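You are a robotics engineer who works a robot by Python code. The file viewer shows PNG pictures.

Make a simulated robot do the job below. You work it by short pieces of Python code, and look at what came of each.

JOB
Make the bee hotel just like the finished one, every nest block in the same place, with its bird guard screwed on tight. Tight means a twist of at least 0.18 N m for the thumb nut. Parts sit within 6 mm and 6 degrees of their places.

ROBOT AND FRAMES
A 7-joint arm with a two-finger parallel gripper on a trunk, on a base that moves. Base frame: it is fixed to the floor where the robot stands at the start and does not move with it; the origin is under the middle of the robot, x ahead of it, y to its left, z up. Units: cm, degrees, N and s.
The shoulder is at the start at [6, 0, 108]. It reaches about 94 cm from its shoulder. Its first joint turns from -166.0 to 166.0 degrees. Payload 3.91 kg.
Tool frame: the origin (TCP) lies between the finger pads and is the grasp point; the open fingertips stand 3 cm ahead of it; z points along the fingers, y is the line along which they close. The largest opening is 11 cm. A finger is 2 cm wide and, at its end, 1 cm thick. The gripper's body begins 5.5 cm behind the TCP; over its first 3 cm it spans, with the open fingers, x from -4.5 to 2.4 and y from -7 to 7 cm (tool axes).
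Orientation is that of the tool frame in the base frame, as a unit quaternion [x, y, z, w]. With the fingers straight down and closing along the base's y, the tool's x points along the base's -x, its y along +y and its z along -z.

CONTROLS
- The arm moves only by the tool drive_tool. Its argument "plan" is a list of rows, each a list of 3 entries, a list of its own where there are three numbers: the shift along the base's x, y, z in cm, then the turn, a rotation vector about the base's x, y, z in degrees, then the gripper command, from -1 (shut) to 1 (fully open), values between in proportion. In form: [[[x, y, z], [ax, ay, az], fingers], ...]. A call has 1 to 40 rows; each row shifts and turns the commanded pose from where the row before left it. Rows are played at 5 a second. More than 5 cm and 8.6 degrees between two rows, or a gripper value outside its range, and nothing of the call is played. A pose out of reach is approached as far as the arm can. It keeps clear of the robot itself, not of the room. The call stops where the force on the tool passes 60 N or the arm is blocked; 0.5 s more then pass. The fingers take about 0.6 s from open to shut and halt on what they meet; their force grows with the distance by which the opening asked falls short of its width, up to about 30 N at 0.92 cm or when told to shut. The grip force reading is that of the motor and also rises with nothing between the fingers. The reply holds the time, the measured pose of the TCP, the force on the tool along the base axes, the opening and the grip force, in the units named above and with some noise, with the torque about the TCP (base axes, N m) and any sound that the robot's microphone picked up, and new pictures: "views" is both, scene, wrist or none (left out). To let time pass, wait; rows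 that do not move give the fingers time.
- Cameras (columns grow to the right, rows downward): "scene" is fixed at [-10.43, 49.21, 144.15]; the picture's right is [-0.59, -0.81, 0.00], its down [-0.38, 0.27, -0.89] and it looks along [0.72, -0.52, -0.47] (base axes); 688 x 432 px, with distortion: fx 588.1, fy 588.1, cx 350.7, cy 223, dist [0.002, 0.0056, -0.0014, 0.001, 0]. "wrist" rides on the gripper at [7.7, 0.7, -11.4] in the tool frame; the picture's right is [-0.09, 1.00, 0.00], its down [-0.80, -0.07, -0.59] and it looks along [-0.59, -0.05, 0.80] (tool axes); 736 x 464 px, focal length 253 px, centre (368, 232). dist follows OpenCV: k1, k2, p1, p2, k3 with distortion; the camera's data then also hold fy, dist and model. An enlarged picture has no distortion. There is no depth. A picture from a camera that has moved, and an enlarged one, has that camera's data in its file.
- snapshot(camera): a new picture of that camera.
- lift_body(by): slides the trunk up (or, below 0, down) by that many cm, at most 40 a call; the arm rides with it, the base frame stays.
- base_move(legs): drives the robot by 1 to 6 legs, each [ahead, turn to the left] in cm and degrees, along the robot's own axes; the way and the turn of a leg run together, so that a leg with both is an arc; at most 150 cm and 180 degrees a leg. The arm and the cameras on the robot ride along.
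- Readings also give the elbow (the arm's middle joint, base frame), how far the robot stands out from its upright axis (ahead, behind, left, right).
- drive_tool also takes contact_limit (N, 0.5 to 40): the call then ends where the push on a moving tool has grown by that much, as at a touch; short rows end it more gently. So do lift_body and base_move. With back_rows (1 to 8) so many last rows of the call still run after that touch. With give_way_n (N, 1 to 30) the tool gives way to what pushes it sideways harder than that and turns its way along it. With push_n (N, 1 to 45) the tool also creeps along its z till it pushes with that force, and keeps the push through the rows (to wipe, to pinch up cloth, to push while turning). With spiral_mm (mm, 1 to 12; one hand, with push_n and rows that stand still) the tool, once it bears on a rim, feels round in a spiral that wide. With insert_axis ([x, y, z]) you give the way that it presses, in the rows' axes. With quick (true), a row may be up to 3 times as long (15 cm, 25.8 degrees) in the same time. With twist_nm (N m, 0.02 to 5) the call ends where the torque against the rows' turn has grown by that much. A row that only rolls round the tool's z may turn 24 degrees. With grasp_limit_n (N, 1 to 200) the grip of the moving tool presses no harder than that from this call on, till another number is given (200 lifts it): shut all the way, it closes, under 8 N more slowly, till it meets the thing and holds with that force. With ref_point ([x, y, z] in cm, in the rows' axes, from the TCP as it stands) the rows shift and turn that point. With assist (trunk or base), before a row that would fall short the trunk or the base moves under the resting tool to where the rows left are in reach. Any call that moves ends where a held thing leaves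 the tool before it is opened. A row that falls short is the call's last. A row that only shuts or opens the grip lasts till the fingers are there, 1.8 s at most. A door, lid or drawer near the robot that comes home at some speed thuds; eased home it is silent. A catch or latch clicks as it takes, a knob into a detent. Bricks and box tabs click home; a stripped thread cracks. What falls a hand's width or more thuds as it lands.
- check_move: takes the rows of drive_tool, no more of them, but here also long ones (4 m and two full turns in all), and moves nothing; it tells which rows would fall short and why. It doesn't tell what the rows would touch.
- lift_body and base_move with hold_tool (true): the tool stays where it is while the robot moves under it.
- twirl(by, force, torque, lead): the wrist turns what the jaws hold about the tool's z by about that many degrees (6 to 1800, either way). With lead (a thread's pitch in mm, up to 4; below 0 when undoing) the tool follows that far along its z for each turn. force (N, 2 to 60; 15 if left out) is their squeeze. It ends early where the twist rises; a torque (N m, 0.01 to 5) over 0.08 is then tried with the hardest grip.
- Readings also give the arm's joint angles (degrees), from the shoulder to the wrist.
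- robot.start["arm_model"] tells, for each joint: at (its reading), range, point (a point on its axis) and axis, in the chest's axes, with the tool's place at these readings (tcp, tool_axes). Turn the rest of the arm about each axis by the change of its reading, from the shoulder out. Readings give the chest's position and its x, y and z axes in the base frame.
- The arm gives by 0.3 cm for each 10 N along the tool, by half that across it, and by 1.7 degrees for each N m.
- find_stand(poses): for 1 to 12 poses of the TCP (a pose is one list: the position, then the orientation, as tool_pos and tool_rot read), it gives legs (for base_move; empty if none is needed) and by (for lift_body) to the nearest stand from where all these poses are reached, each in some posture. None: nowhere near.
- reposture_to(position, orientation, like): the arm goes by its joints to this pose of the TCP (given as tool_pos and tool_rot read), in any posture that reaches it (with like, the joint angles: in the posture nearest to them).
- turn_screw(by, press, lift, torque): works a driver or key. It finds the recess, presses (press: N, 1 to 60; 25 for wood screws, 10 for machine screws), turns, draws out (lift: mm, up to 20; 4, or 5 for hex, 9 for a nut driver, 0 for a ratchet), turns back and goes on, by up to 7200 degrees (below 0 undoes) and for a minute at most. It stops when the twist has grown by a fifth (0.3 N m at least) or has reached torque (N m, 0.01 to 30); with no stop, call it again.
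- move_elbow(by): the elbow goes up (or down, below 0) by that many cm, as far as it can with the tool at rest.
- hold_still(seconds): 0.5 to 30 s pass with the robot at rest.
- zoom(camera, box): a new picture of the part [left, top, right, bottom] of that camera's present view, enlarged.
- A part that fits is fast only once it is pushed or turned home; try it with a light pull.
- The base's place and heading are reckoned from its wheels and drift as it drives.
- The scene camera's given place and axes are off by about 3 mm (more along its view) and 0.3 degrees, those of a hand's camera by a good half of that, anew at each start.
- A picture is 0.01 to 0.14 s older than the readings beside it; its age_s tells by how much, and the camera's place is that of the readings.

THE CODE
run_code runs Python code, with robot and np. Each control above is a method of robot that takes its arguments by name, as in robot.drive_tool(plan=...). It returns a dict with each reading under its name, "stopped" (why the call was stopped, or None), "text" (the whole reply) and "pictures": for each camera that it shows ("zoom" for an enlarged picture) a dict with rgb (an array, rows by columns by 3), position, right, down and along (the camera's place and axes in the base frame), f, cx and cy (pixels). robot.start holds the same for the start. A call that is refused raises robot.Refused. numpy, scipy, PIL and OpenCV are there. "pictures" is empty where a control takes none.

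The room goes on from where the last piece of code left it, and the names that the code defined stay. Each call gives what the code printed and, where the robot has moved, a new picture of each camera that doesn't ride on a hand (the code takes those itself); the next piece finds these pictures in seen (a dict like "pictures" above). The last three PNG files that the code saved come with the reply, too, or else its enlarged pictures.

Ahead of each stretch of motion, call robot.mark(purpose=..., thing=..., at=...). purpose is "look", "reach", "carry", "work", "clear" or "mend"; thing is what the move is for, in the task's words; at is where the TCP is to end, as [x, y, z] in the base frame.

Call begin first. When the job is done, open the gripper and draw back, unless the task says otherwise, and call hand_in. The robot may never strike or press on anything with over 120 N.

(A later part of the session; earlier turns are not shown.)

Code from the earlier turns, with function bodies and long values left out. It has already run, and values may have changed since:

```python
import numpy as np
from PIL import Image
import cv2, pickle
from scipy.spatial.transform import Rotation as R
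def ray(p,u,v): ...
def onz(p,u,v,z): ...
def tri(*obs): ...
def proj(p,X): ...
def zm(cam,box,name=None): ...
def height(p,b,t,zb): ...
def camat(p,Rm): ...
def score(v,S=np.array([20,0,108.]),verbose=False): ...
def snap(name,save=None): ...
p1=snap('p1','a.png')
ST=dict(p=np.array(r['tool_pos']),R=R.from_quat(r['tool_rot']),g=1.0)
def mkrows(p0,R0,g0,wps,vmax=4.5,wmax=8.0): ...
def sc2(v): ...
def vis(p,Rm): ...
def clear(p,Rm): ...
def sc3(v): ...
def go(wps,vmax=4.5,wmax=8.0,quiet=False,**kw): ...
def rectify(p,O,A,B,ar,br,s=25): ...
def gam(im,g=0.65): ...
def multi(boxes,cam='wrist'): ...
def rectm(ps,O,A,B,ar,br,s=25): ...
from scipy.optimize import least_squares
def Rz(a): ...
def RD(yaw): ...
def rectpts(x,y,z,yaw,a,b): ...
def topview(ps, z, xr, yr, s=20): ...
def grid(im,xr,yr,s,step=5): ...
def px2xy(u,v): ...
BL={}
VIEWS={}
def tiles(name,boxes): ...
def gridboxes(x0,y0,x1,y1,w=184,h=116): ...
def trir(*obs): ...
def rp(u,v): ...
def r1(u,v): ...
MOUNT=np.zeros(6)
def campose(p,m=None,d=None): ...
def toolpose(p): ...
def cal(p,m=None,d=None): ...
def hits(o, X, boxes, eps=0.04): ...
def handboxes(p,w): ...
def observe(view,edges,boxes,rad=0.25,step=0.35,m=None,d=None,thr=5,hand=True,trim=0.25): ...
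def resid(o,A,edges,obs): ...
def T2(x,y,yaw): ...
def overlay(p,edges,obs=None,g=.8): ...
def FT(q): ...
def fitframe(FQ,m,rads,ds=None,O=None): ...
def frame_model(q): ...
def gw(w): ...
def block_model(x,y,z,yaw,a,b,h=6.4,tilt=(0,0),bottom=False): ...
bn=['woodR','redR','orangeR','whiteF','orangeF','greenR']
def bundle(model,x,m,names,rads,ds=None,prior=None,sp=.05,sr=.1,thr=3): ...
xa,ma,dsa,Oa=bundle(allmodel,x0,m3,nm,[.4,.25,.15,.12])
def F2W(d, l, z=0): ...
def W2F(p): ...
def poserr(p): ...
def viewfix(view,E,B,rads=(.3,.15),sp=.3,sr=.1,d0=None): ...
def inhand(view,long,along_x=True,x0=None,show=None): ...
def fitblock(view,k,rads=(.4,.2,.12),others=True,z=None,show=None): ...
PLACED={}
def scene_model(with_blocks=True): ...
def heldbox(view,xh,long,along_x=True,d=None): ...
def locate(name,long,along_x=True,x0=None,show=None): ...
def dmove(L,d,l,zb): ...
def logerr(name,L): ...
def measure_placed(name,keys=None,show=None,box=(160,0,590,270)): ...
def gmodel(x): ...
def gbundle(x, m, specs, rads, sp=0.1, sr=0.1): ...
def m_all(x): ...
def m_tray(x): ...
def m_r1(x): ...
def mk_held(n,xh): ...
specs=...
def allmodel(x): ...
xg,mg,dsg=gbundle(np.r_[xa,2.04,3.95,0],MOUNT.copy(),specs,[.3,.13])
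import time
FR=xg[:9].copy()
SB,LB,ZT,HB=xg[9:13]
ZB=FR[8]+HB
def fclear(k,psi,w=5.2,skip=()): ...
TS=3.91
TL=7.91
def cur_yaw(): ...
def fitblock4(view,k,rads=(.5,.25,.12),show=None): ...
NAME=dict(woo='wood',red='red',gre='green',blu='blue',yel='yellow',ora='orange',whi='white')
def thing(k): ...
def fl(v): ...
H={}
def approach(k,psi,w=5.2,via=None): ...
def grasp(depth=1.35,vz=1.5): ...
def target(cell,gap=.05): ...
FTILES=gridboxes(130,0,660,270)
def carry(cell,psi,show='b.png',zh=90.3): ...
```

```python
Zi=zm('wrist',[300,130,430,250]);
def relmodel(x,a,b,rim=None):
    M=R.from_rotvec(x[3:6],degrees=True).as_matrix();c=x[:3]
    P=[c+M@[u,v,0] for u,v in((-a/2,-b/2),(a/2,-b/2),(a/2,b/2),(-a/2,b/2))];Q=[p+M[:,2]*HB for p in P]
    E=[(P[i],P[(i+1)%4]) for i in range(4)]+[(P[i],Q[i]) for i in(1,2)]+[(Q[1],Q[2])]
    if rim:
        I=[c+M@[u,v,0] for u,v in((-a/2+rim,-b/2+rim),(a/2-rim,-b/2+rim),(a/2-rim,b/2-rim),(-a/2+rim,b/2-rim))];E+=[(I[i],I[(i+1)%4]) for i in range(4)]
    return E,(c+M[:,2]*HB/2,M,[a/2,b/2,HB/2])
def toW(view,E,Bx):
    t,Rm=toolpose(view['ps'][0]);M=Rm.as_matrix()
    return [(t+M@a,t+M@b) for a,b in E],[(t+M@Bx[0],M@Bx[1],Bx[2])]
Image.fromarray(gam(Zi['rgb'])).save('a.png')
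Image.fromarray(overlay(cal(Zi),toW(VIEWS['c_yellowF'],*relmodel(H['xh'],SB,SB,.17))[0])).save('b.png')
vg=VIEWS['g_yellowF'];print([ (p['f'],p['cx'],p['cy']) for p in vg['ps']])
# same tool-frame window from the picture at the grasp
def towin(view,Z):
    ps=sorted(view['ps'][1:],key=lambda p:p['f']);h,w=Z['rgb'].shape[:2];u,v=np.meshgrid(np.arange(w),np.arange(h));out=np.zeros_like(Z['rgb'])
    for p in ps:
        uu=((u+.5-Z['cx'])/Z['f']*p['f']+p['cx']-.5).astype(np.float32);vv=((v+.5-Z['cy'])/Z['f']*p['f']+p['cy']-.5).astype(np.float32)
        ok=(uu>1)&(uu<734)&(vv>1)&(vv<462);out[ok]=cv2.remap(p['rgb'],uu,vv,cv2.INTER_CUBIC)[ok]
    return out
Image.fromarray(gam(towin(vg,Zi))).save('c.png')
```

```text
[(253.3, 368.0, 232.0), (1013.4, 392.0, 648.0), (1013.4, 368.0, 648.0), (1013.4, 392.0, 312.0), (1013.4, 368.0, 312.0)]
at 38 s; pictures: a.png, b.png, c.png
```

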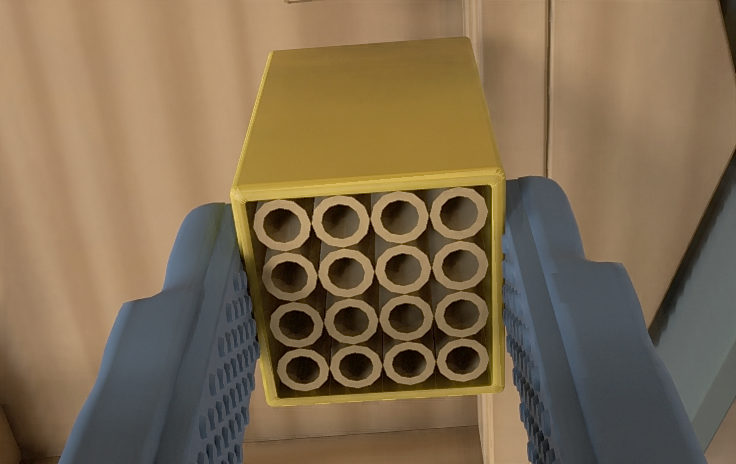

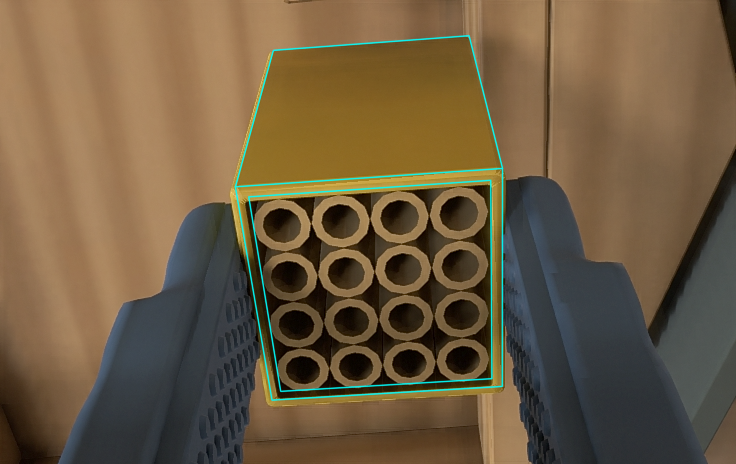

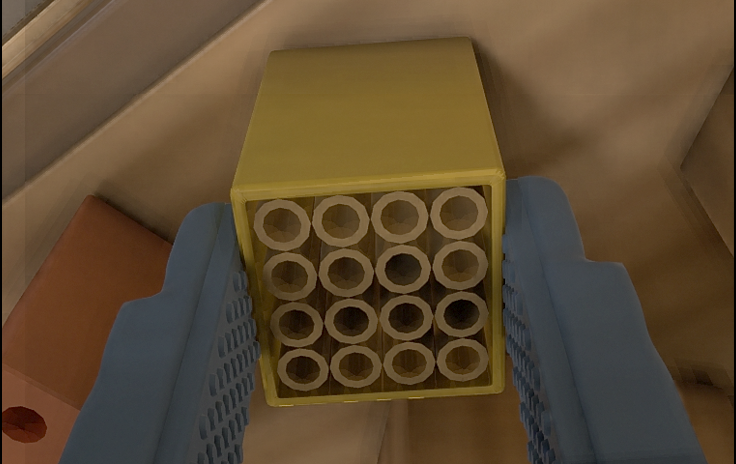

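```python
RIM=.17
def istube(k): return k[:3] in('yel','blu','gre','whi')
def rimedges(E4,rim=None):
    rim=RIM if rim is None else rim
    P=np.array([e[0] for e in E4]);I=[]
    for i in range(4):
        u=P[(i+1)%4]-P[i];v=P[i-1]-P[i];I.append(P[i]+rim*(u/np.linalg.norm(u)+v/np.linalg.norm(v)))
    return [(I[i],I[(i+1)%4]) for i in range(4)]
def msfit(view,mod,x0,sig,starts,OB=[],rads=(.08,.06),step=.2,sc=.03):
    o,A=campose(view['ps'][0]);best=None
    for dx in starts:
        x=x0+dx
        for rad in rads:
            E,B=mod(x);O=observe(view,E,B+OB,rad,step=step,thr=3,trim=.25)
            if len(O)<8: break
            def f(x):
                r=resid(o,A,mod(x)[0],O)/sc
                return np.r_[np.sign(r)*np.sqrt(np.log1p(r*r))*.4,(x-x0)/sig]
            x=least_squares(f,x,max_nfev=8).x
        if len(O)<8: continue
        rr=np.abs(resid(o,A,mod(x)[0],O));s=np.exp(-(rr/.03)**2).sum()-.5*(((x-x0)/sig)**2).sum()
        if best is None or s>best[0]: best=(s,x,O,float((rr<.04).mean()))
    return best
def inhand(view,long,along_x=True,x0=None,show=None,wide=True):
    a=LB if long else SB;tube=istube(H['k'])
    mod=lambda x:toW(view,*relmodel(x,a,SB,RIM if tube else None))
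    x0=np.array(x0,float);x0[1]=.03;x0[3:]*=.5
    st=[np.array([i,0,j,0,0,0]) for i in((-.24,-.12,0,.12,.24) if wide else (-.06,.06)) for j in((-.2,0,.2) if wide else (0,))]
    s,x,O,q=msfit(view,mod,x0,np.array([.3,.05,.2,.3,.7,.7]),st)
    if show: Image.fromarray(overlay(cal(zm('wrist',[280,90,450,260] if long else [300,130,430,250])),mod(x)[0],O)).save(show)
    return x,(len(O),round(q,2))
print(inhand(VIEWS['g_yellowF'],False,x0=[0,0,1.6,0,0,0]))
print(inhand(VIEWS['c_yellowF'],False,x0=[0,0,1.6,0,0,0],show='a.png'))
def scene_model(with_blocks=True):
    q=np.r_[FR,0,0,FR[5],FR[5],FR[7],FR[5],FR[5]];E,B=frame_model(q)
    for k,v in PLACED.items():
        c=F2W(v['d'],v['l']);e,bb=block_model(c[0],c[1],ZB,FR[2]+v['yaw'],v['a'],v['b'],HB);B=B+bb
        if with_blocks:E=E+e[:4]+(rimedges(e[:4]) if istube(k) else [])
    return E,B
def viewfix2(view,E,B,sp=.13,sr=.08):
    best=None
    for d0 in([0,0,0],[.15,0,0],[-.15,0,0],[0,.15,0],[0,-.15,0]):
        d=np.r_[d0,0,0,0.]
        for rad in(.14,.07):
            O=observe(view,E,B,rad,d=d,thr=3,step=.4)
            def f(d):
                r=resid(*campose(view['ps'][0],None,d),E,O)/.035
                return np.r_[np.sign(r)*np.sqrt(np.log1p(r*r))*0.4,d/np.array([sp]*3+[sr]*3)]
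            d=least_squares(f,d,max_nfev=8).x
        rr=resid(*campose(view['ps'][0],None,d),E,O);s=np.exp(-(rr/.035)**2).sum()
        if best is None or s>best[0]:best=(s,d,(len(O),round(float((np.abs(rr)<.05).mean()),2)))
    return best[1],best[2]
def locate(name,long,along_x=True,x0=None,show=None,wide=False):
    view=VIEWS[name];xh,n=inhand(view,long,along_x,x0=x0,wide=wide)
    E,B=scene_model();B=B+[heldbox(view,xh,long,along_x)[2]]
    d,n2=viewfix2(view,E,B)
    c,M,_=heldbox(view,xh,long,along_x,d);bot=c+M[:,2]*HB
    yaw=(np.degrees(np.arctan2(M[1,0],M[0,0]))-FR[2]+45)%90-45
    tilt=np.degrees(np.cross([0,0,-1.],M[:,2]))
    print(name,'inhand',xh,n,'fix',d,n2,'\n  top d,l',W2F(c),'z',round(c[2],2),'bottom d,l',W2F(bot),'z',round(bot[2],2),'yaw',round(yaw,2),'tilt',tilt[:2])
    if show:
        O=observe(view,E,B,.07,d=d,thr=3);Zs=zm('wrist',[190,10,560,260])
        im=overlay(cal(Zs,None,d),[],O);im=overlay(dict(cal(Zs),rgb=im),toW(view,*relmodel(xh,LB if long else SB,SB))[0],None,1)
        Image.fromarray(im).save(show)
    return dict(xh=xh,d=d,top=c,bot=bot,yaw=yaw,tilt=tilt)
H['L']=locate('c_yellowF',False,x0=[0,0,1.6,0,0,0],show='b.png',wide=True);H['xh']=H['L']['xh']
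```

```text
(array([-0.043,  0.024,  1.465, -0.015, -0.032,  0.371]), (143, 1.0))
(array([-0.102,  0.037,  1.558, -0.094,  0.004,  0.229]), (142, 0.99))
c_yellowF inhand [-0.102  0.037  1.558 -0.094  0.004  0.229] (142, 0.99) fix [ 0.026  0.022 -0.084 -0.02  -0.053  0.08 ] (239, 1.0) 
  top d,l [ 2.297 10.511] z 96.69 bottom d,l [ 2.273 10.567] z 90.29 yaw -0.45 tilt [-0.461 -0.287]
at 38 s; pictures: a.png, b.png
```

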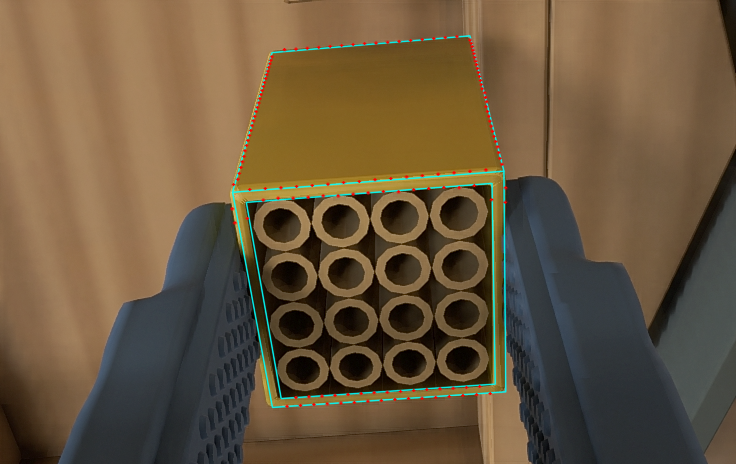

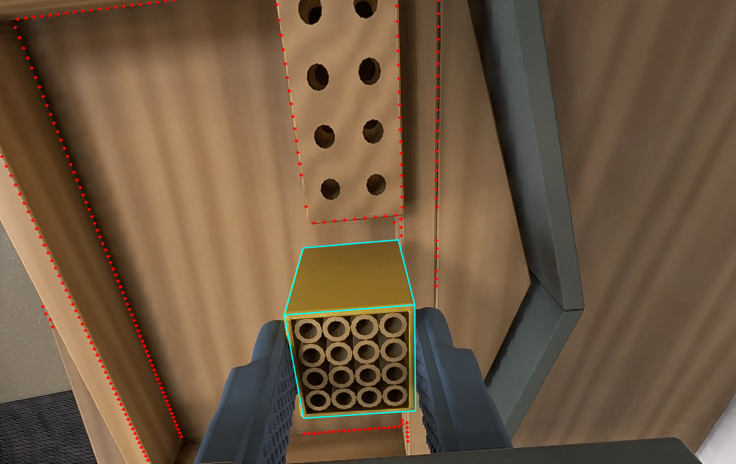

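```python
def relz():
    T=H['T'];r0,c0,nr,nc=T['cell'];depth=3-H['xh'][2]
    if abs(H['ppsi'])==90: ob=FR[7] if r0==1 else ZB
    else: ob=FR[6] if (c0==1 or c0+nc==7) else ZB
    return max(FR[8]+.1,ob+.2+depth-HB)
def steer(d,l,zb,rot=True):
    L=H['L'];Rc=R.from_rotvec([-L['tilt'][0],-L['tilt'][1],-L['yaw']],degrees=True) if rot else R.identity()
    mid=(L['top']+L['bot'])/2 if zb<86 else L['bot']*.8+L['top']*.2
    zoff=mid[2]-L['bot'][2];tcp=L['top']+[0,0,H['xh'][2]]
    newmid=tcp+Rc.apply(mid-tcp)
    return F2W(d,l,zb+zoff)-newmid,Rc*ST['R']
def relocate(tag,show=None):
    n=tag+'_'+H['k'];tiles(n,FTILES);H['L']=locate(n,H['long'],x0=H['xh'],show=show);logerr(n,H['L']);return H['L']
def lower(**kw):
    T=H['T'];mv,R1=steer(T['d']+T['od']*.6,T['l']+T['ol']*.7,relz()+.45);p0=ST['p'].copy()
    r=go([(p0+mv*[.8,.8,.25],R1,None,1.8),(p0+mv,None,None,1.8),(p0+mv,None)],**kw)
    relocate('d');return not r['stopped']
def seat(show='a.png'):
    T=H['T'];mv,R1=steer(T['d'],T['l'],relz()-.05);print('seat move',mv);p0=ST['p'].copy()
    r=go([(p0+mv,R1,None,.35),(p0+mv,None)])
    L=relocate('s',show);m=W2F((L['top']+L['bot'])/2)-[T['d'],T['l']];print('  off target',m,'release z',round(relz(),2));return m
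def release(up=6.,show='c.png'):
    k=H['k'];T=H['T'];L=H['L'];p0=ST['p'].copy();robot.mark(purpose='clear',thing=thing(k),at=fl(p0+[0,0,up]))
    r=go([(p0,None,gw(4.4)),(p0,None,gw(5.0)),(p0+[0,0,up],None,gw(5.2),3.1)])
    m=W2F((L['top']+L['bot'])/2);PLACED[k]=dict(d=m[0],l=m[1],yaw=L['yaw'],a=T['a'],b=T['b'],cell=T['cell'])
    tiles('r_'+k,FTILES);remeasure('r_'+k,[k],show)
def remeasure(name,keys,show=None):
    view=VIEWS[name];keep={k:PLACED.pop(k) for k in keys}
    E,B=scene_model();PLACED.update(keep);B=scene_model()[1]
    B=B[:len(B)-len(keys)]+[(c,M,np.array(h)+.2) for c,M,h in B[len(B)-len(keys):]]
    d,n=viewfix2(view,E,B);print(name,'fix',d,n)
    v2=dict(view,ps=[dict(p,position=cal(p,np.zeros(6),d)['position'],**{q:cal(p,np.zeros(6),d)[q] for q in('right','down','along')}) for p in view['ps']])
    for k in keys:
        v=PLACED.pop(k);OB=scene_model()[1]
        def mod(x):
            c=F2W(x[0],x[1]);e,b=block_model(c[0],c[1],ZB,FR[2]+x[2],v['a'],v['b'],HB);return e+(rimedges(e[:4]) if istube(k) else []),b
        x0=np.array([v['d'],v['l'],v['yaw']]);st=[np.array([i,j,0]) for i in(-.13,0,.13,.26) for j in(-.13,0,.13,.26)]
        s,x,O,q=msfit(v2,mod,x0,np.array([.2,.2,1.5]),st,OB);v.update(d=x[0],l=x[1],yaw=x[2]);PLACED[k]=v
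        print('  ',k,'at',x,'moved',x-x0,len(O),round(q,2))
    if show:
        E=[]
        for k in keys:
            v=PLACED[k];c=F2W(v['d'],v['l']);E+=block_model(c[0],c[1],ZB,FR[2]+v['yaw'],v['a'],v['b'],HB)[0][:4]
        Image.fromarray(overlay(cal(zm('wrist',[200,40,540,260]),None,d),E)).save(show)
if lower():
    m=seat()
    if np.abs(m).max()<.1: release()
```

```text
t 38.8 stop None pos [63.34, -34.9, 91.43] err [ 0.023 -0.084  0.002] rerr [-0.561 -0.052 -0.279] F [-0.9, 0.2, -0.2] w 3.8 30.0 J [6.3, 42.4, -36.5, 102.9, 33.5, 46.2, 20.6]
d_yellowF inhand [-0.059  0.015  1.492  0.042 -0.011  0.284] (94, 0.97) fix [ 0.086 -0.193  0.008 -0.034  0.014  0.022] (159, 1.0) 
  top d,l [ 2.371 10.027] z 90.09 bottom d,l [ 2.402 10.038] z 83.7 yaw -0.11 tilt [-0.141  0.252]
  true-cmd [-0.031 -0.159  0.155] read-cmd [ 0.023 -0.084  0.002] pic-cmd [-0.117  0.041  0.142]
seat move [ 0.34   0.151 -0.602]
t 39.7 stop None pos [63.65, -34.75, 90.93] err [-0.007 -0.085  0.103] rerr [-0.191 -0.085 -0.226] F [-2.8, -0.2, 0.2] w 3.8 29.7 J [6.1, 43.4, -36.9, 102.4, 35.1, 46.6, 19.6]
s_yellowF inhand [-0.065  0.029  1.497 -0.082  0.041  0.362] (77, 0.99) fix [-0.059  0.012 -0.068  0.008 -0.043  0.016] (148, 0.99) 
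  top d,l [ 1.964 10.013] z 89.57 bottom d,l [1.954 9.967] z 83.17 yaw -0.09 tilt [ 0.423 -0.029]
  true-cmd [ 0.01  -0.245  0.235] read-cmd [-0.007 -0.085  0.103] pic-cmd [ 0.057 -0.259  0.304]
  off target [-0.046  0.065] release z 83.15
t 41.6 stop None pos [63.51, -34.72, 96.83] err [-0.147 -0.055  0.003] rerr [-0.278 -0.011 -0.064] F [0.4, 0.3, 0.3] w 5.22 0.1 J [3.6, 38.1, -40.4, 100.9, 30.5, 52.8, 23.0]
r_yellowF fix [ 0.04  -0.075 -0.054 -0.052 -0.052  0.038] (259, 0.97)
   yellowF at [ 1.981 10.    -0.488] moved [ 0.022  0.01  -0.396] 106 0.95
at 42 s; pictures: scene, a.png, c.png
```

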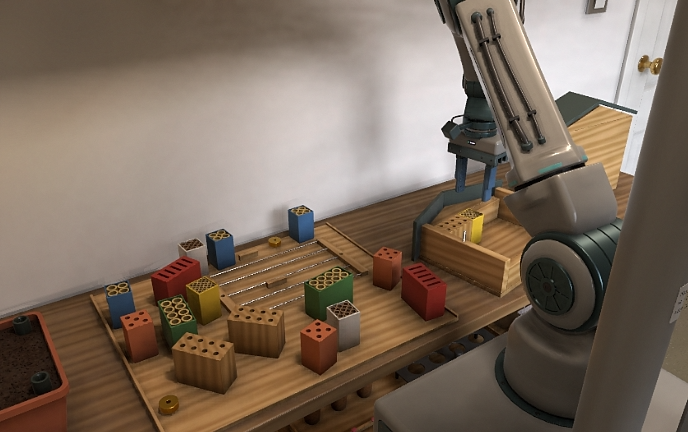

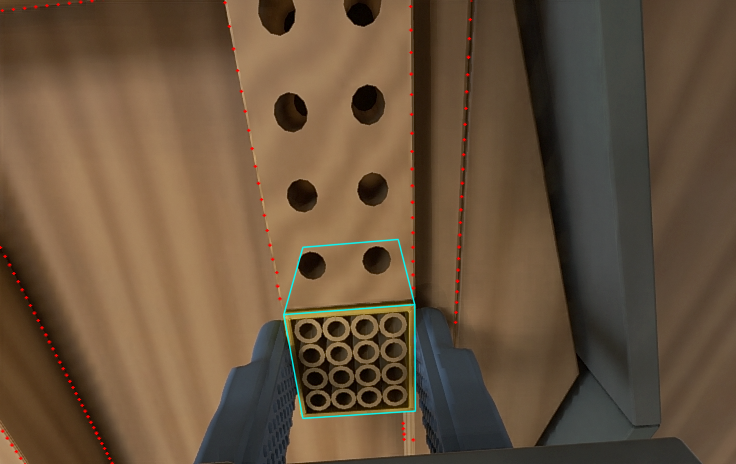

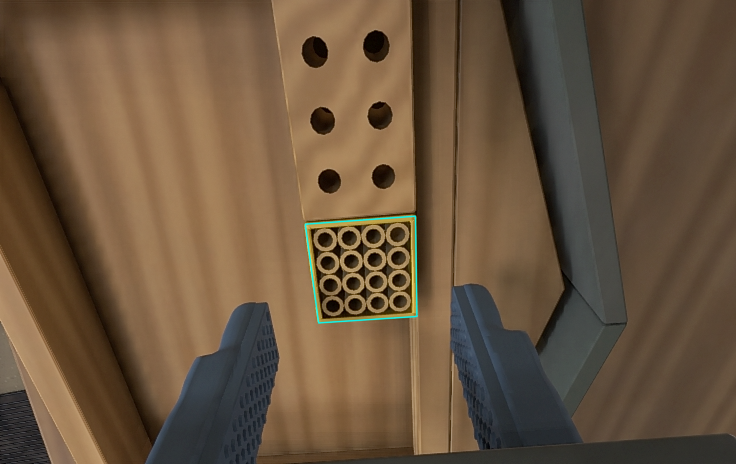

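```python
def fitblock4(view,k,show=None):
    b=BL[k];x0=np.r_[b['xy'],b['yaw'],ZT];a=LB if b['long'] else SB;OB=[]
    for k2,b2 in BL.items():
        if k2!=k and np.linalg.norm(b2['xy']-b['xy'])<14: OB+=block_model(*b2['xy'],ZT,b2['yaw'],LB if b2['long'] else SB,SB,HB)[1]
    def mod(x):
        E,B=block_model(x[0],x[1],x[3],x[2],a,SB,HB,bottom=True);return E+(rimedges(E[:4]) if istube(k) else []),B
    g=(-.45,-.3,-.15,0,.15,.3,.45)
    s,x,O,q=msfit(view,mod,x0,np.array([.6,.6,2.5,.07]),[np.array([i,j,0,0]) for i in g for j in g],OB,rads=(.1,.06),step=.3)
    if show: Image.fromarray(overlay(cal(zm('wrist',[250,90,490,260])),mod(x)[0][:4],O)).save(show)
    return x,len(O),q
def steer(d,l,zb,rot=True):
    L=H['L'];Rc=R.from_rotvec([-L['tilt'][0]*.5,-L['tilt'][1]*.5,-L['yaw']*.8],degrees=True) if rot else R.identity()
    mid=(L['top']+L['bot'])/2 if zb<86 else L['bot']*.8+L['top']*.2
    zoff=mid[2]-L['bot'][2];tcp=L['top']+[0,0,H['xh'][2]]
    return F2W(d,l,zb+zoff)-(tcp+Rc.apply(mid-tcp)),Rc*ST['R']
def place(tol=.1):
    L=H['L'];T=H['T'];m=W2F(L['bot'])-[T['d'],T['l']]
    assert T['rd'] is None and T['rl'] is None
    if lower():
        m=seat(None)
        if np.abs(m).max()<tol: release();return True
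    return False
t0=time.time()
if approach('orangeL',-92.3) and grasp():
    carry((1,4,1,1),-90)
print(time.time()-t0)
```

```text
t 45.4 stop None pos [68.06, 32.35, 93.78] err [-0.067 -0.014  0.08 ] rerr [-0.324  0.007  0.031] F [0.3, 0.0, -1.0] w 5.22 0.0 J [-62.6, 52.9, -38.8, 78.2, 34.5, 61.1, 109.7]
orangeL fit [68.378 32.685 -2.038 89.4  ] 93 0.97 shift [0.251 0.321] 0.3
t 47.2 stop None pos [68.3, 32.68, 90.93] err [-0.104 -0.125  0.02 ] rerr [-0.327 -0.157  0.16 ] F [-0.3, -1.0, 1.0] w 3.85 29.6 J [-61.7, 55.6, -37.3, 77.6, 35.5, 58.7, 109.0]
in hand [0.121 0.024 1.559 0.139 0.026 0.099] (109, 0.99) depth 1.44
cell (1, 4, 1, 1) top 0.0 left 11.97 target 2.0 13.98 nominal 2.08 14.08 play None None
t 52.5 stop None pos [63.68, -39.57, 98.16] err [-0.227 -0.244  0.007] rerr [-0.398 -0.111  0.081] F [0.1, 0.0, -0.5] w 3.85 30.0 J [8.0, 40.8, -42.0, 94.4, 31.1, 56.8, 20.1]
c_orangeL inhand [0.086 0.034 1.632 0.084 0.044 0.096] (112, 0.98) fix [ 0.061 -0.026 -0.028 -0.01  -0.011  0.032] (222, 1.0) 
  top d,l [ 2.521 14.528] z 96.71 bottom d,l [ 2.53  14.584] z 90.32 yaw -0.02 tilt [-0.514  0.006]
  true-cmd [-0.102 -0.255  0.193] read-cmd [-0.227 -0.244  0.007] pic-cmd [-0.169 -0.228  0.22 ]
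53.491223096847534
at 53 s; pictures: scene, a.png, b.png
```

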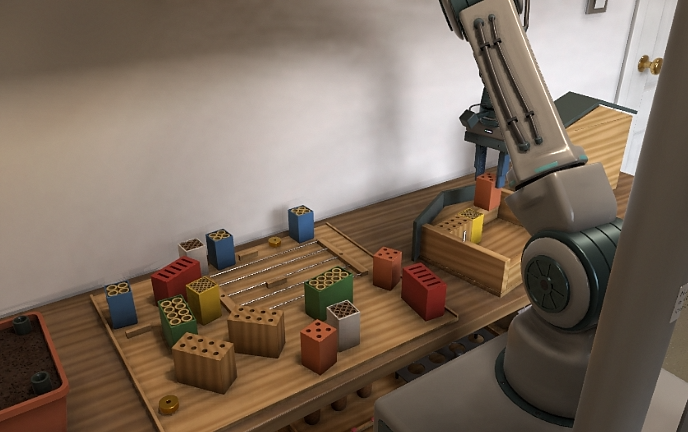

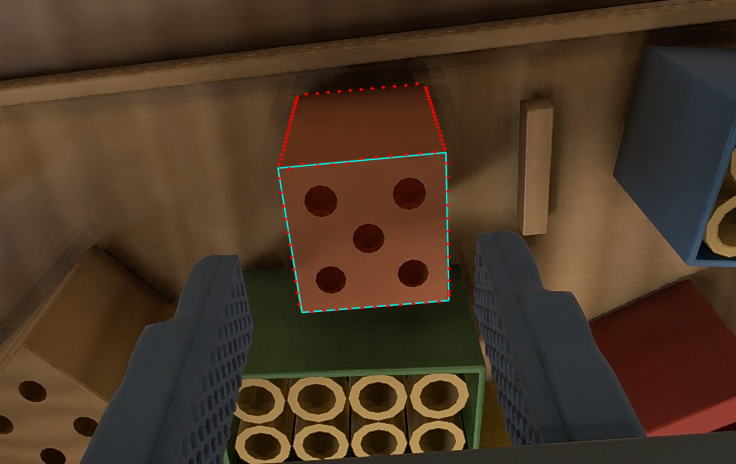

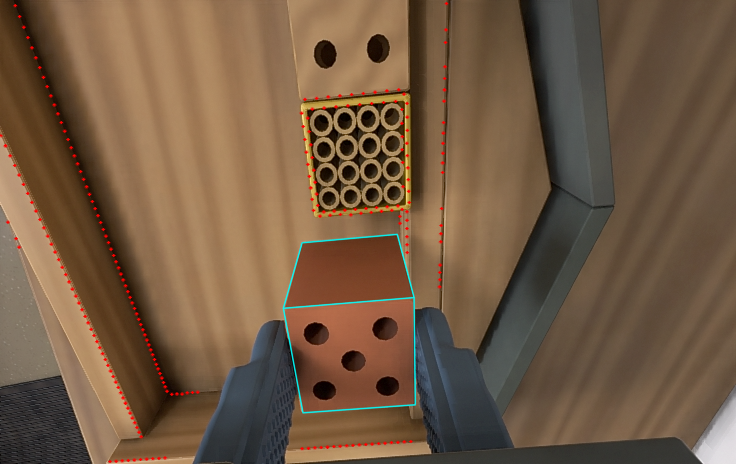

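```python
if place():
    if approach('greenR',-80.8) and grasp(1.3):
        carry((2,1,1,2),-90)
```

```text
t 53.8 stop None pos [64.08, -39.11, 91.52] err [-0.084 -0.139  0.091] rerr [-0.394 -0.333  0.148] F [0.8, 0.6, -1.4] w 3.85 30.1 J [10.6, 46.2, -37.4, 96.2, 35.4, 49.7, 17.5]
d_orangeL inhand [ 0.099  0.036  1.61   0.05  -0.376  0.193] (95, 0.91) fix [ 0.012 -0.154 -0.067 -0.009 -0.023  0.021] (174, 0.97) 
  top d,l [ 2.116 14.252] z 89.87 bottom d,l [ 2.084 14.317] z 83.47 yaw -0.1 tilt [-0.531 -0.377]
  true-cmd [-0.007 -0.301  0.049] read-cmd [-0.084 -0.139  0.091] pic-cmd [-0.026 -0.145  0.114]
seat move [ 0.064  0.296 -0.378]
t 54.7 stop None pos [64.24, -38.97, 91.05] err [ 0.013 -0.295 -0.001] rerr [-0.361 -0.174 -0.094] F [-0.6, 0.3, -0.6] w 3.85 29.8 J [10.4, 46.6, -37.3, 96.0, 35.3, 49.9, 17.9]
s_orangeL inhand [ 0.149  0.04   1.526 -0.033  0.145  0.215] (90, 0.93) fix [-0.07  -0.001  0.046 -0.008  0.    -0.012] (163, 0.99) 
  top d,l [ 2.01  13.863] z 89.77 bottom d,l [ 2.011 13.829] z 83.38 yaw -0.26 tilt [0.295 0.053]
  true-cmd [-0.009 -0.256  0.244] read-cmd [ 0.013 -0.295 -0.001] pic-cmd [ 0.063 -0.253  0.198]
  off target [ 0.005 -0.13 ] release z 83.15
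at 55 s; pictures: scene, 310_zoom.png, 311_zoom.png, 312_zoom.png
```

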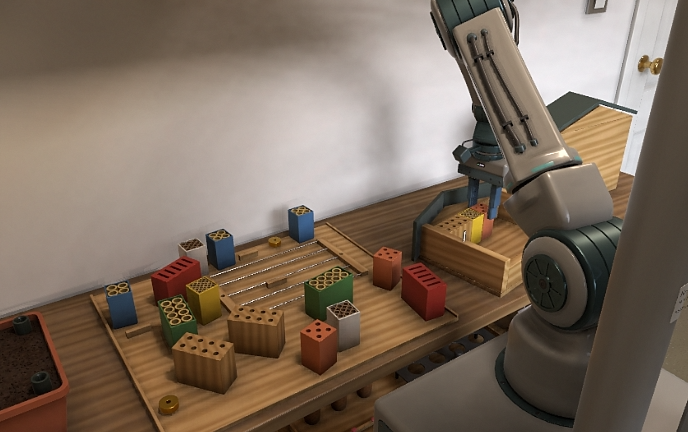

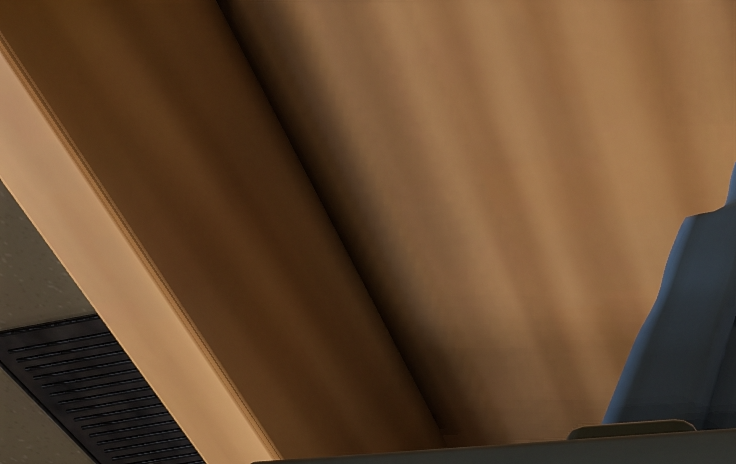

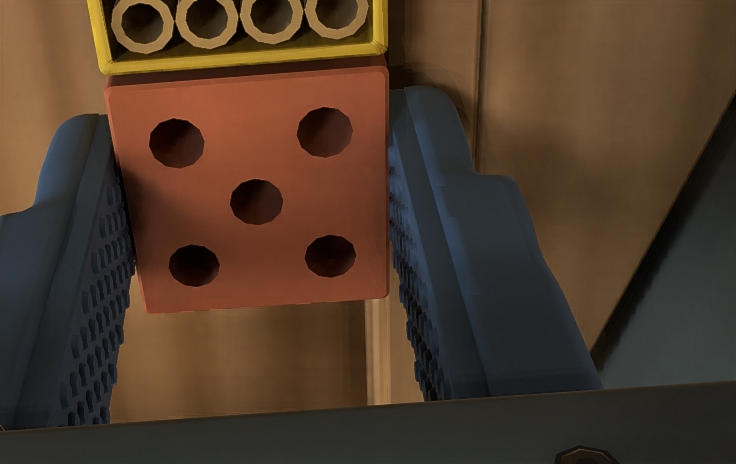

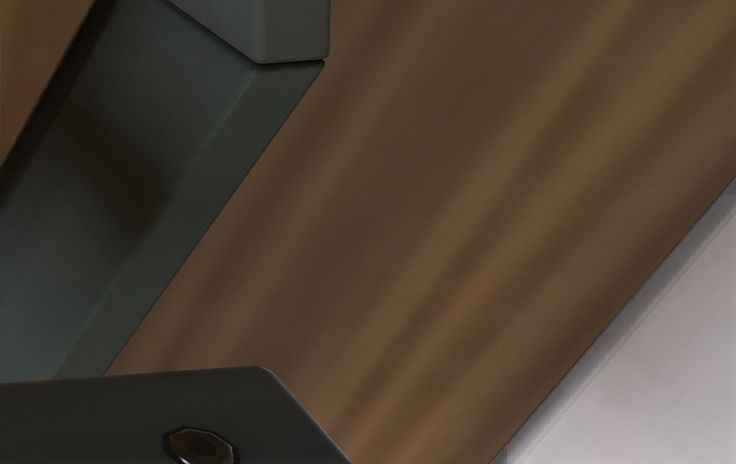

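```python
def place(tol=.1):
    T=H['T']
    assert T['rd'] is None and T['rl'] is None
    if lower():
        m=seat('a.png')
        if m.max()<tol and m.min()>-.2: release();return True
    return False
release()
remeasure('r_orangeL',['yellowF','orangeL'],'c.png')
if approach('greenR',-80.8) and grasp(1.3):
    carry((2,1,1,2),-90)
```

```text
t 56.6 stop None pos [64.0, -39.0, 97.03] err [-0.227 -0.325 -0.021] rerr [-0.361 -0.174 -0.094] F [-0.3, -0.1, 1.0] w 5.18 0.0 J [8.0, 41.8, -41.3, 94.6, 32.1, 56.2, 19.9]
r_orangeL fix [ 0.12  -0.037 -0.032 -0.05  -0.038  0.049] (256, 0.98)
   orangeL at [ 2.001 14.05  -0.473] moved [-0.01   0.203 -0.21 ] 71 0.97
r_orangeL fix [ 0.118 -0.033 -0.025 -0.048 -0.046  0.048] (201, 0.99)
   yellowF at [ 1.976 10.217 -0.349] moved [-0.005  0.217  0.139] 164 0.82
   orangeL at [ 1.997 14.054 -0.495] moved [-0.004  0.004 -0.023] 69 0.99
t 59.3 stop None pos [60.62, 2.05, 93.67] err [-0.174 -0.177 -0.03 ] rerr [-0.074 -0.087 -0.117] F [0.0, -0.3, 0.5] w 5.18 0.1 J [-47.5, 29.0, -41.6, 123.8, 31.6, 37.9, 63.9]
greenR fit [ 60.927   2.285 -80.904  89.448] 185 0.98 shift [0.133 0.058] -0.14
t 60.9 stop None pos [61.04, 2.44, 91.03] err [ 0.036 -0.113  0.025] rerr [ 0.     0.    -0.066] F [-0.5, -0.2, -0.4] w 3.82 29.5 J [-44.6, 32.3, -38.1, 123.7, 35.1, 35.1, 61.3]
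in hand [ 0.058  0.014  1.744  0.093  0.183 -0.026] (176, 0.99) depth 1.26
cell (2, 1, 1, 2) top 3.99 left 0.0 target 5.99 4.0 nominal 6.08 4.08 play None None
t 64.4 stop None pos [58.42, -30.19, 98.51] err [-0.053 -0.191  0.172] rerr [-0.323 -0.024  0.168] F [0.5, 0.0, -0.4] w 3.82 30.0 J [-5.8, 29.3, -46.6, 114.5, 28.4, 48.0, 23.6]
c_greenR inhand [ 0.046  0.008  1.791  0.006  0.18  -0.036] (181, 0.99) fix [ 0.031 -0.045 -0.072 -0.014  0.003  0.029] (216, 0.95) 
  top d,l [6.405 4.627] z 96.66 bottom d,l [6.401 4.634] z 90.27 yaw 0.19 tilt [-0.052 -0.045]
  true-cmd [ 0.032 -0.338  0.111] read-cmd [-0.053 -0.191  0.172] pic-cmd [-0.002 -0.291  0.181]
at 64 s; pictures: scene, c.png, a.png, b.png
```

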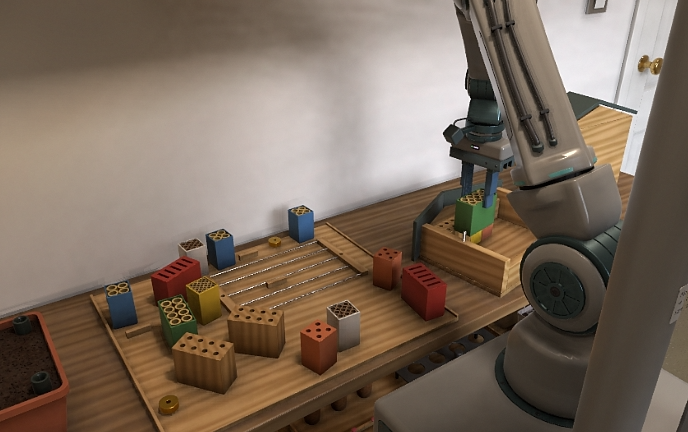

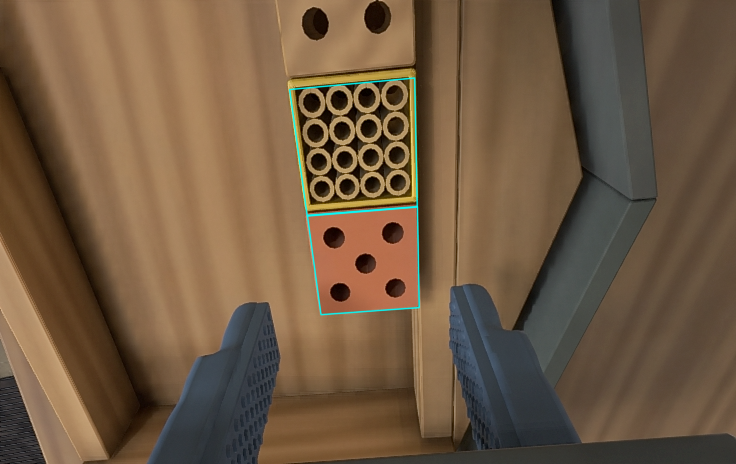

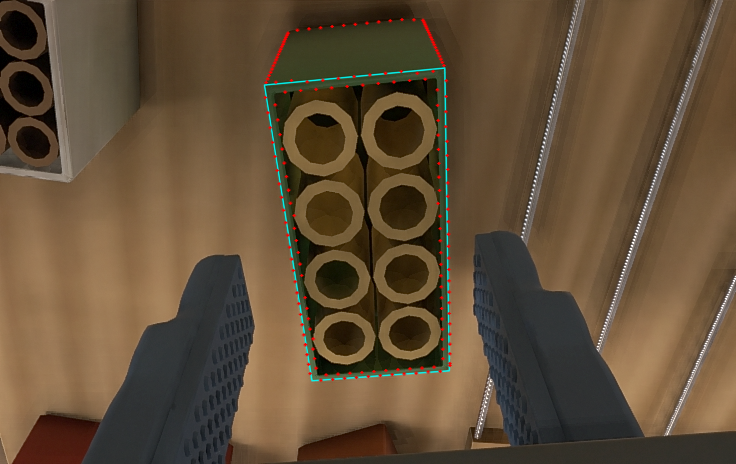

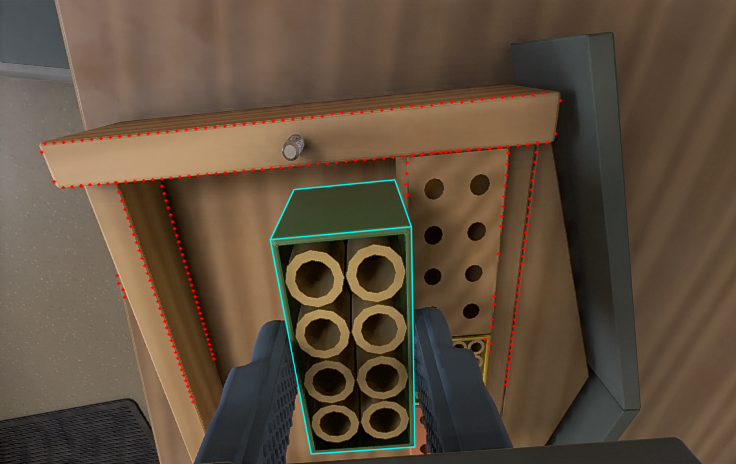

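```python
src3='''
FB=253.3*4
def big(view):
    if 'big' in view and view.get('nbig')==len(view['ps']): return view['big']
    Hh,Ww=1120,2944;out=np.zeros((Hh,Ww,3),np.float32);val=np.zeros((Hh,Ww),np.uint8)
    for p in sorted(view['ps'],key=lambda p:p['f']):
        if p['f']<400: continue
        s=FB/p['f'];M=np.array([[s,0,(0.5-p['cx'])*s+1472-.5],[0,s,(0.5-p['cy'])*s+928-.5]])
        im=cv2.warpAffine(np.sqrt(p['rgb'].astype(np.float32))*16,M,(Ww,Hh),flags=cv2.INTER_LINEAR,borderMode=cv2.BORDER_REPLICATE)
        m=np.zeros(p['rgb'].shape[:2],np.uint8);m[2:-2,2:-2]=1;m=cv2.warpAffine(m,M,(Ww,Hh),flags=cv2.INTER_NEAREST)>0
        out[m]=im[m];val[m]=1
    view['big']=(cv2.GaussianBlur(out,(0,0),.9),cv2.erode(val,np.ones((15,15),np.uint8)));view['nbig']=len(view['ps']);view.pop('sm',None)
    return view['big']
def pj(o,A,X):
    c=(X-o)@A.T;return c[:,:2]/c[:,2:]*FB+[1472,928],c[:,2]
def seg(a,b,step=.25,trim=.2):
    a=np.array(a,float);b=np.array(b,float);L=np.linalg.norm(b-a);n=max(2,int((L-2*trim)/step));t=np.linspace(trim/L,1-trim/L,n)[:,None]
    return np.c_[a+(b-a)*t,np.tile((b-a)/L,(n,1))]
def circ(x,y,r,z=0,n=10):
    a=(np.arange(n)+.25)*2*np.pi/n;return np.c_[x+r*np.cos(a),y+r*np.sin(a),np.full(n,z),-np.sin(a),np.cos(a),0*a]
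def rect(a,b,x=0,y=0,z=0,**k):
    P=[(x+u,y+v,z) for u,v in((-a/2,-b/2),(a/2,-b/2),(a/2,b/2),(-a/2,b/2))];return np.vstack([seg(P[i],P[(i+1)%4],**k) for i in range(4)])
GRID=dict(woo=(4,2),gre=(4,2),blu=(2,2),whi=(3,3),yel=(4,4))
def pattern(ty,q):
    if ty in GRID:
        nx,ny=GRID[ty];cs=[((i-(nx-1)/2)*q[0],(j-(ny-1)/2)*q[1]) for i in range(nx) for j in range(ny)]
        return np.vstack([circ(x,y,q[2],0,n=(8 if nx*ny>8 else 12)) for x,y in cs])
    if ty=='ora': return np.vstack([circ(x*q[0],y*q[1],q[2],n=12) for x,y in((0,0),(1,1),(1,-1),(-1,1),(-1,-1))])
    if ty=='red': return np.vstack([rect(q[1],q[2],x=(i-2)*q[0],trim=.12) for i in range(5)])
def islong(k): return k[:3] in('woo','red','gre')
def blockpts(k,sides=False,outer=True,q=None):
    ty=k[:3];a=LB if islong(k) else SB;P=[pattern(ty,PAT[ty] if q is None else q)]
    if outer:P.append(rect(a,SB))
    if istube(k):P.append(rect(a-2*RIM,SB-2*RIM))
    if sides:
        P+=[seg((u*a/2,v*SB/2,0),(u*a/2,v*SB/2,-HB),step=.35) for u in(-1,1) for v in(-1,1)]+[rect(a,SB,z=-HB)]
    return np.vstack(P)
def tf(P,c,M): return np.c_[P[:,:3]@M.T+c,P[:,3:]@M.T]
def bbox(k,c,M,g=0): return (c-M[:,2]*HB/2,M,np.array([(LB if islong(k) else SB)/2,SB/2,HB/2])+g)
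def visible(view,o,A,P,boxes):
    im,val=big(view);uv,z=pj(o,A,P[:,:3]);ok=(z>1)&(uv[:,0]>0)&(uv[:,0]<2943)&(uv[:,1]>0)&(uv[:,1]<1119)
    ok&=val[np.clip(uv[:,1],0,1119).astype(int),np.clip(uv[:,0],0,2943).astype(int)]>0
    ok&=uv[:,1]/4<(263-(uv[:,0]/4-185)*0.065)
    i=np.where(ok)[0];ok[i]=~hits(o,P[i,:3],list(boxes)+handboxes(view['ps'][0],view['r']['grip_width']));return ok
def normals(o,A,P):
    uv,z=pj(o,A,P[:,:3]);t=pj(o,A,P[:,:3]+P[:,3:]*.02)[0]-uv;t/=np.linalg.norm(t,axis=1)[:,None];return uv,np.c_[-t[:,1],t[:,0]],z
def samp(im,Q):
    Q=(Q-.5).astype(np.float32);return cv2.remap(im,Q[...,0],Q[...,1],cv2.INTER_LINEAR)
def escore(view,o,A,P):
    uv,n,z=normals(o,A,P);v=samp(big(view)[0],uv[:,None]+np.array([-1.6,1.6])[None,:,None]*n[:,None]);g=np.linalg.norm(v[:,0]-v[:,1],axis=1)
    return float((g/(g+25)).sum())
def eobs(view,o,A,P,k=3.5):
    uv,n,z=normals(o,A,P);s=np.arange(-k-.5,k+.6,.5);pr=samp(big(view)[0],uv[:,None]+s[None,:,None]*n[:,None])
    g=np.linalg.norm(pr[:,2:]-pr[:,:-2],axis=2);s=s[1:-1];j=np.argmax(g*(1-.3*(s/k)**2),1);i=np.arange(len(P));ok=(j>0)&(j<len(s)-1)&(g[i,j]>2.5);j=np.clip(j,1,len(s)-2)
    den=g[i,j-1]-2*g[i,j]+g[i,j+1];dj=np.clip(np.where(den<-1e-6,.5*(g[i,j-1]-g[i,j+1])/np.minimum(den,-1e-6),0),-1,1)
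    return uv+(s[j]+dj*.5)[:,None]*n,n,ok
def pfit(view,fn,x0,sig,boxes,search=(),ks=(4,3,2.5),xs=None):
    # fn(x) -> camera position, camera axes, model points
    x=np.array(x0 if xs is None else xs,float);x0=np.array(x0,float);sig=np.array(sig,float);o,A,P=fn(x);ok=visible(view,o,A,P,boxes)
    if ok.sum()<10: return x,0,0.,None
    def sc(x):
        o,A,P=fn(x);return escore(view,o,A,P[ok])-.5*(((x-x0)/sig)**2).sum()
    for grp in search:
        c=[x]
        for i,rg,st in grp:
            c=[y+np.eye(len(x))[i]*v for y in c for v in np.arange(-rg,rg+1e-6,st)]
        x=max(c,key=sc)
    for k in ks:
        o,A,P=fn(x);q,n,good=eobs(view,o,A,P[ok],k);idx=np.where(ok)[0][good];q=q[good];n=n[good]
        def f(x):
            o,A,P=fn(x);r=((pj(o,A,P[idx,:3])[0]-q)*n).sum(1)/1.3
            return np.r_[np.sign(r)*np.sqrt(np.log1p(r*r))*.4,(x-x0)/sig]
        x=least_squares(f,x,max_nfev=10).x
    o,A,P=fn(x);r=((pj(o,A,P[idx,:3])[0]-q)*n).sum(1)
    return x,int(ok.sum()),round(float((np.abs(r)<1.6).sum()/ok.sum()),2),pj(o,A,P[ok,:3])[0]
def draw(view,uvs,name=None,pad=50,maxw=1000):
    im=np.clip(big(view)[0]*1.15,0,255).astype(np.uint8);al=np.vstack(uvs);x0,y0=np.maximum(al.min(0)-pad,0).astype(int);x1,y1=(al.max(0)+pad).astype(int)
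    im=im[y0:y1,x0:x1];s=min(2.,maxw/im.shape[1],800/im.shape[0]);im=cv2.resize(im,None,fx=s,fy=s,interpolation=cv2.INTER_AREA if s<1 else cv2.INTER_CUBIC)
    for uv,col in zip(uvs,[(0,255,255),(255,0,255),(255,0,0)]):
        for u,v in uv: cv2.circle(im,(int(((u-x0)*s-.5)*16),int(((v-y0)*s-.5)*16)),16,col,-1,cv2.LINE_AA,4)
    if name: Image.fromarray(im).save(name)
    return im
'''
exec(src3)
PAT=dict(woo=[1.8,1.8,.36],gre=[1.87,1.75,.84],blu=[1.75,1.75,.84],whi=[1.17,1.17,.55],yel=[.875,.875,.41],ora=[1.05,1.05,.36],red=[1.4,.5,2.5])
def calib(vn,k,x):
    view=VIEWS[vn];o,A=campose(view['ps'][0]);ty=k[:3]
    fn=lambda y:(o,A,tf(blockpts(k,True,q=y[4:]),np.array([y[0],y[1],y[3]]),Rz(y[2]).as_matrix()))
    y0=np.r_[x,PAT[ty]]
    srch=[[(4,.24,.03),(5,.24,.03),(6,.12 if ty!='red' else .3,.03)]]
    y,n,q,uv=pfit(view,fn,y0,[.2,.2,2,.1,.3,.3,.3],[bbox(k,np.array([x[0],x[1],x[3]]),Rz(x[2]).as_matrix())],srch)
    print(k,y,y[:4]-x,n,q);return y,draw(view,[uv],maxw=420)
ims=[]
for vn,k,x in[('h2','woodR',[52.54,-3.934,44.969,89.45]),('h_greenR','greenR',[60.927,2.285,-80.904,89.448]),('h_orangeL','orangeL',[68.378,32.685,-2.038,89.4]),('h_yellowF','yellowF',[50.2,18.69,-30.5,89.34]),('h_woodR','redR',[51.87,-11.5,-8.1,89.4])]:
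    y,im=calib(vn,k,np.array(x));ims.append(im);PAT[k[:3]]=list(y[4:])
hh=max(i.shape[0] for i in ims);pad=lambda i:np.pad(i,((0,hh-i.shape[0]),(0,0),(0,0)))
Image.fromarray(np.hstack([pad(i) for i in ims[:3]])).save('a.png');Image.fromarray(np.hstack([pad(i) for i in ims[3:]])).save('b.png')
```

```text
woodR [52.56  -3.941 44.752 89.416  1.79   1.793  0.385] [ 0.02  -0.007 -0.217 -0.034] 229 0.84
greenR [ 60.924   2.309 -80.889  89.46    1.77    1.768   0.827] [-0.003  0.024  0.015  0.012] 309 0.91
orangeL [68.374 32.691 -2.281 89.43   1.047  1.046  0.385] [-0.004  0.006 -0.243  0.03 ] 161 0.89
yellowF [ 50.175  18.688 -30.391  89.465   0.855   0.856   0.412] [-0.025 -0.002  0.109  0.125] 277 0.84
Traceback (most recent call last):
  File "code47", line 96, in <module>
    y,im=calib(vn,k,np.array(x));ims.append(im);PAT[k[:3]]=list(y[4:])
         ~~~~~^^^^^^^^^^^^^^^^^^
  File "code47", line 92, in calib
    y,n,q,uv=pfit(view,fn,y0,[.2,.2,2,.1,.3,.3,.3],[bbox(k,np.array([x[0],x[1],x[3]]),Rz(x[2]).as_matrix())],srch)
             ~~~~^^^^^^^^^^^^^^^^^^^^^^^^^^^^^^^^^^^^^^^^^^^^^^^^^^^^^^^^^^^^^^^^^^^^^^^^^^^^^^^^^^^^^^^^^^^^^^^^^
IndexError: boolean index did not match indexed array along axis 0; size of axis is 326 but size of corresponding boolean axis is 346
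at 64 s; pictures: none, as the robot has not moved
```

```python
_pat=pattern
def pattern(ty,q):
    if ty=='red':
        P=[]
        for i in range(5):
            x=(i-2)*q[0]
            for s in(-1,1):
                P+=[[x+s*q[1]/2,v*q[2],0,0,1,0] for v in(-.36,-.18,0,.18,.36)]+[[x+u*q[1],s*q[2]/2,0,1,0,0] for u in(-.15,.15)]
        return np.array(P,float)
    return _pat(ty,q)
y,im=calib('h_woodR','redR',np.array([51.87,-11.5,-8.1,89.4]));ims.append(im);PAT['red']=list(y[4:])
PAT['blu']=[1.77,1.77,.827];PAT['whi']=[1.16,1.16,.55]
for k in('whiteF','blueL'):
    y,im=calib('1',k,np.r_[BL[k]['xy'],BL[k]['yaw'],ZT]);ims.append(im)
hh=max(i.shape[0] for i in ims);pad=lambda i:np.pad(i,((0,hh-i.shape[0]),(0,0),(0,0)))
Image.fromarray(np.hstack([pad(i) for i in ims[:4]])).save('a.png');Image.fromarray(np.hstack([pad(i) for i in ims[4:]])).save('b.png')
```

```text
redR [ 51.861 -11.531  -8.191  89.438   1.398   0.493   2.594] [-0.009 -0.031 -0.091  0.038] 240 0.91
whiteF [51.932  5.35  -4.136 89.391  1.154  1.149  0.558] [-0.03   0.021 -0.263  0.029] 250 0.86
blueL [78.189 32.194 -8.363 89.366  1.737  1.659  0.845] [0.039 0.056 0.036 0.004] 168 0.7
at 64 s; pictures: a.png, b.png
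```

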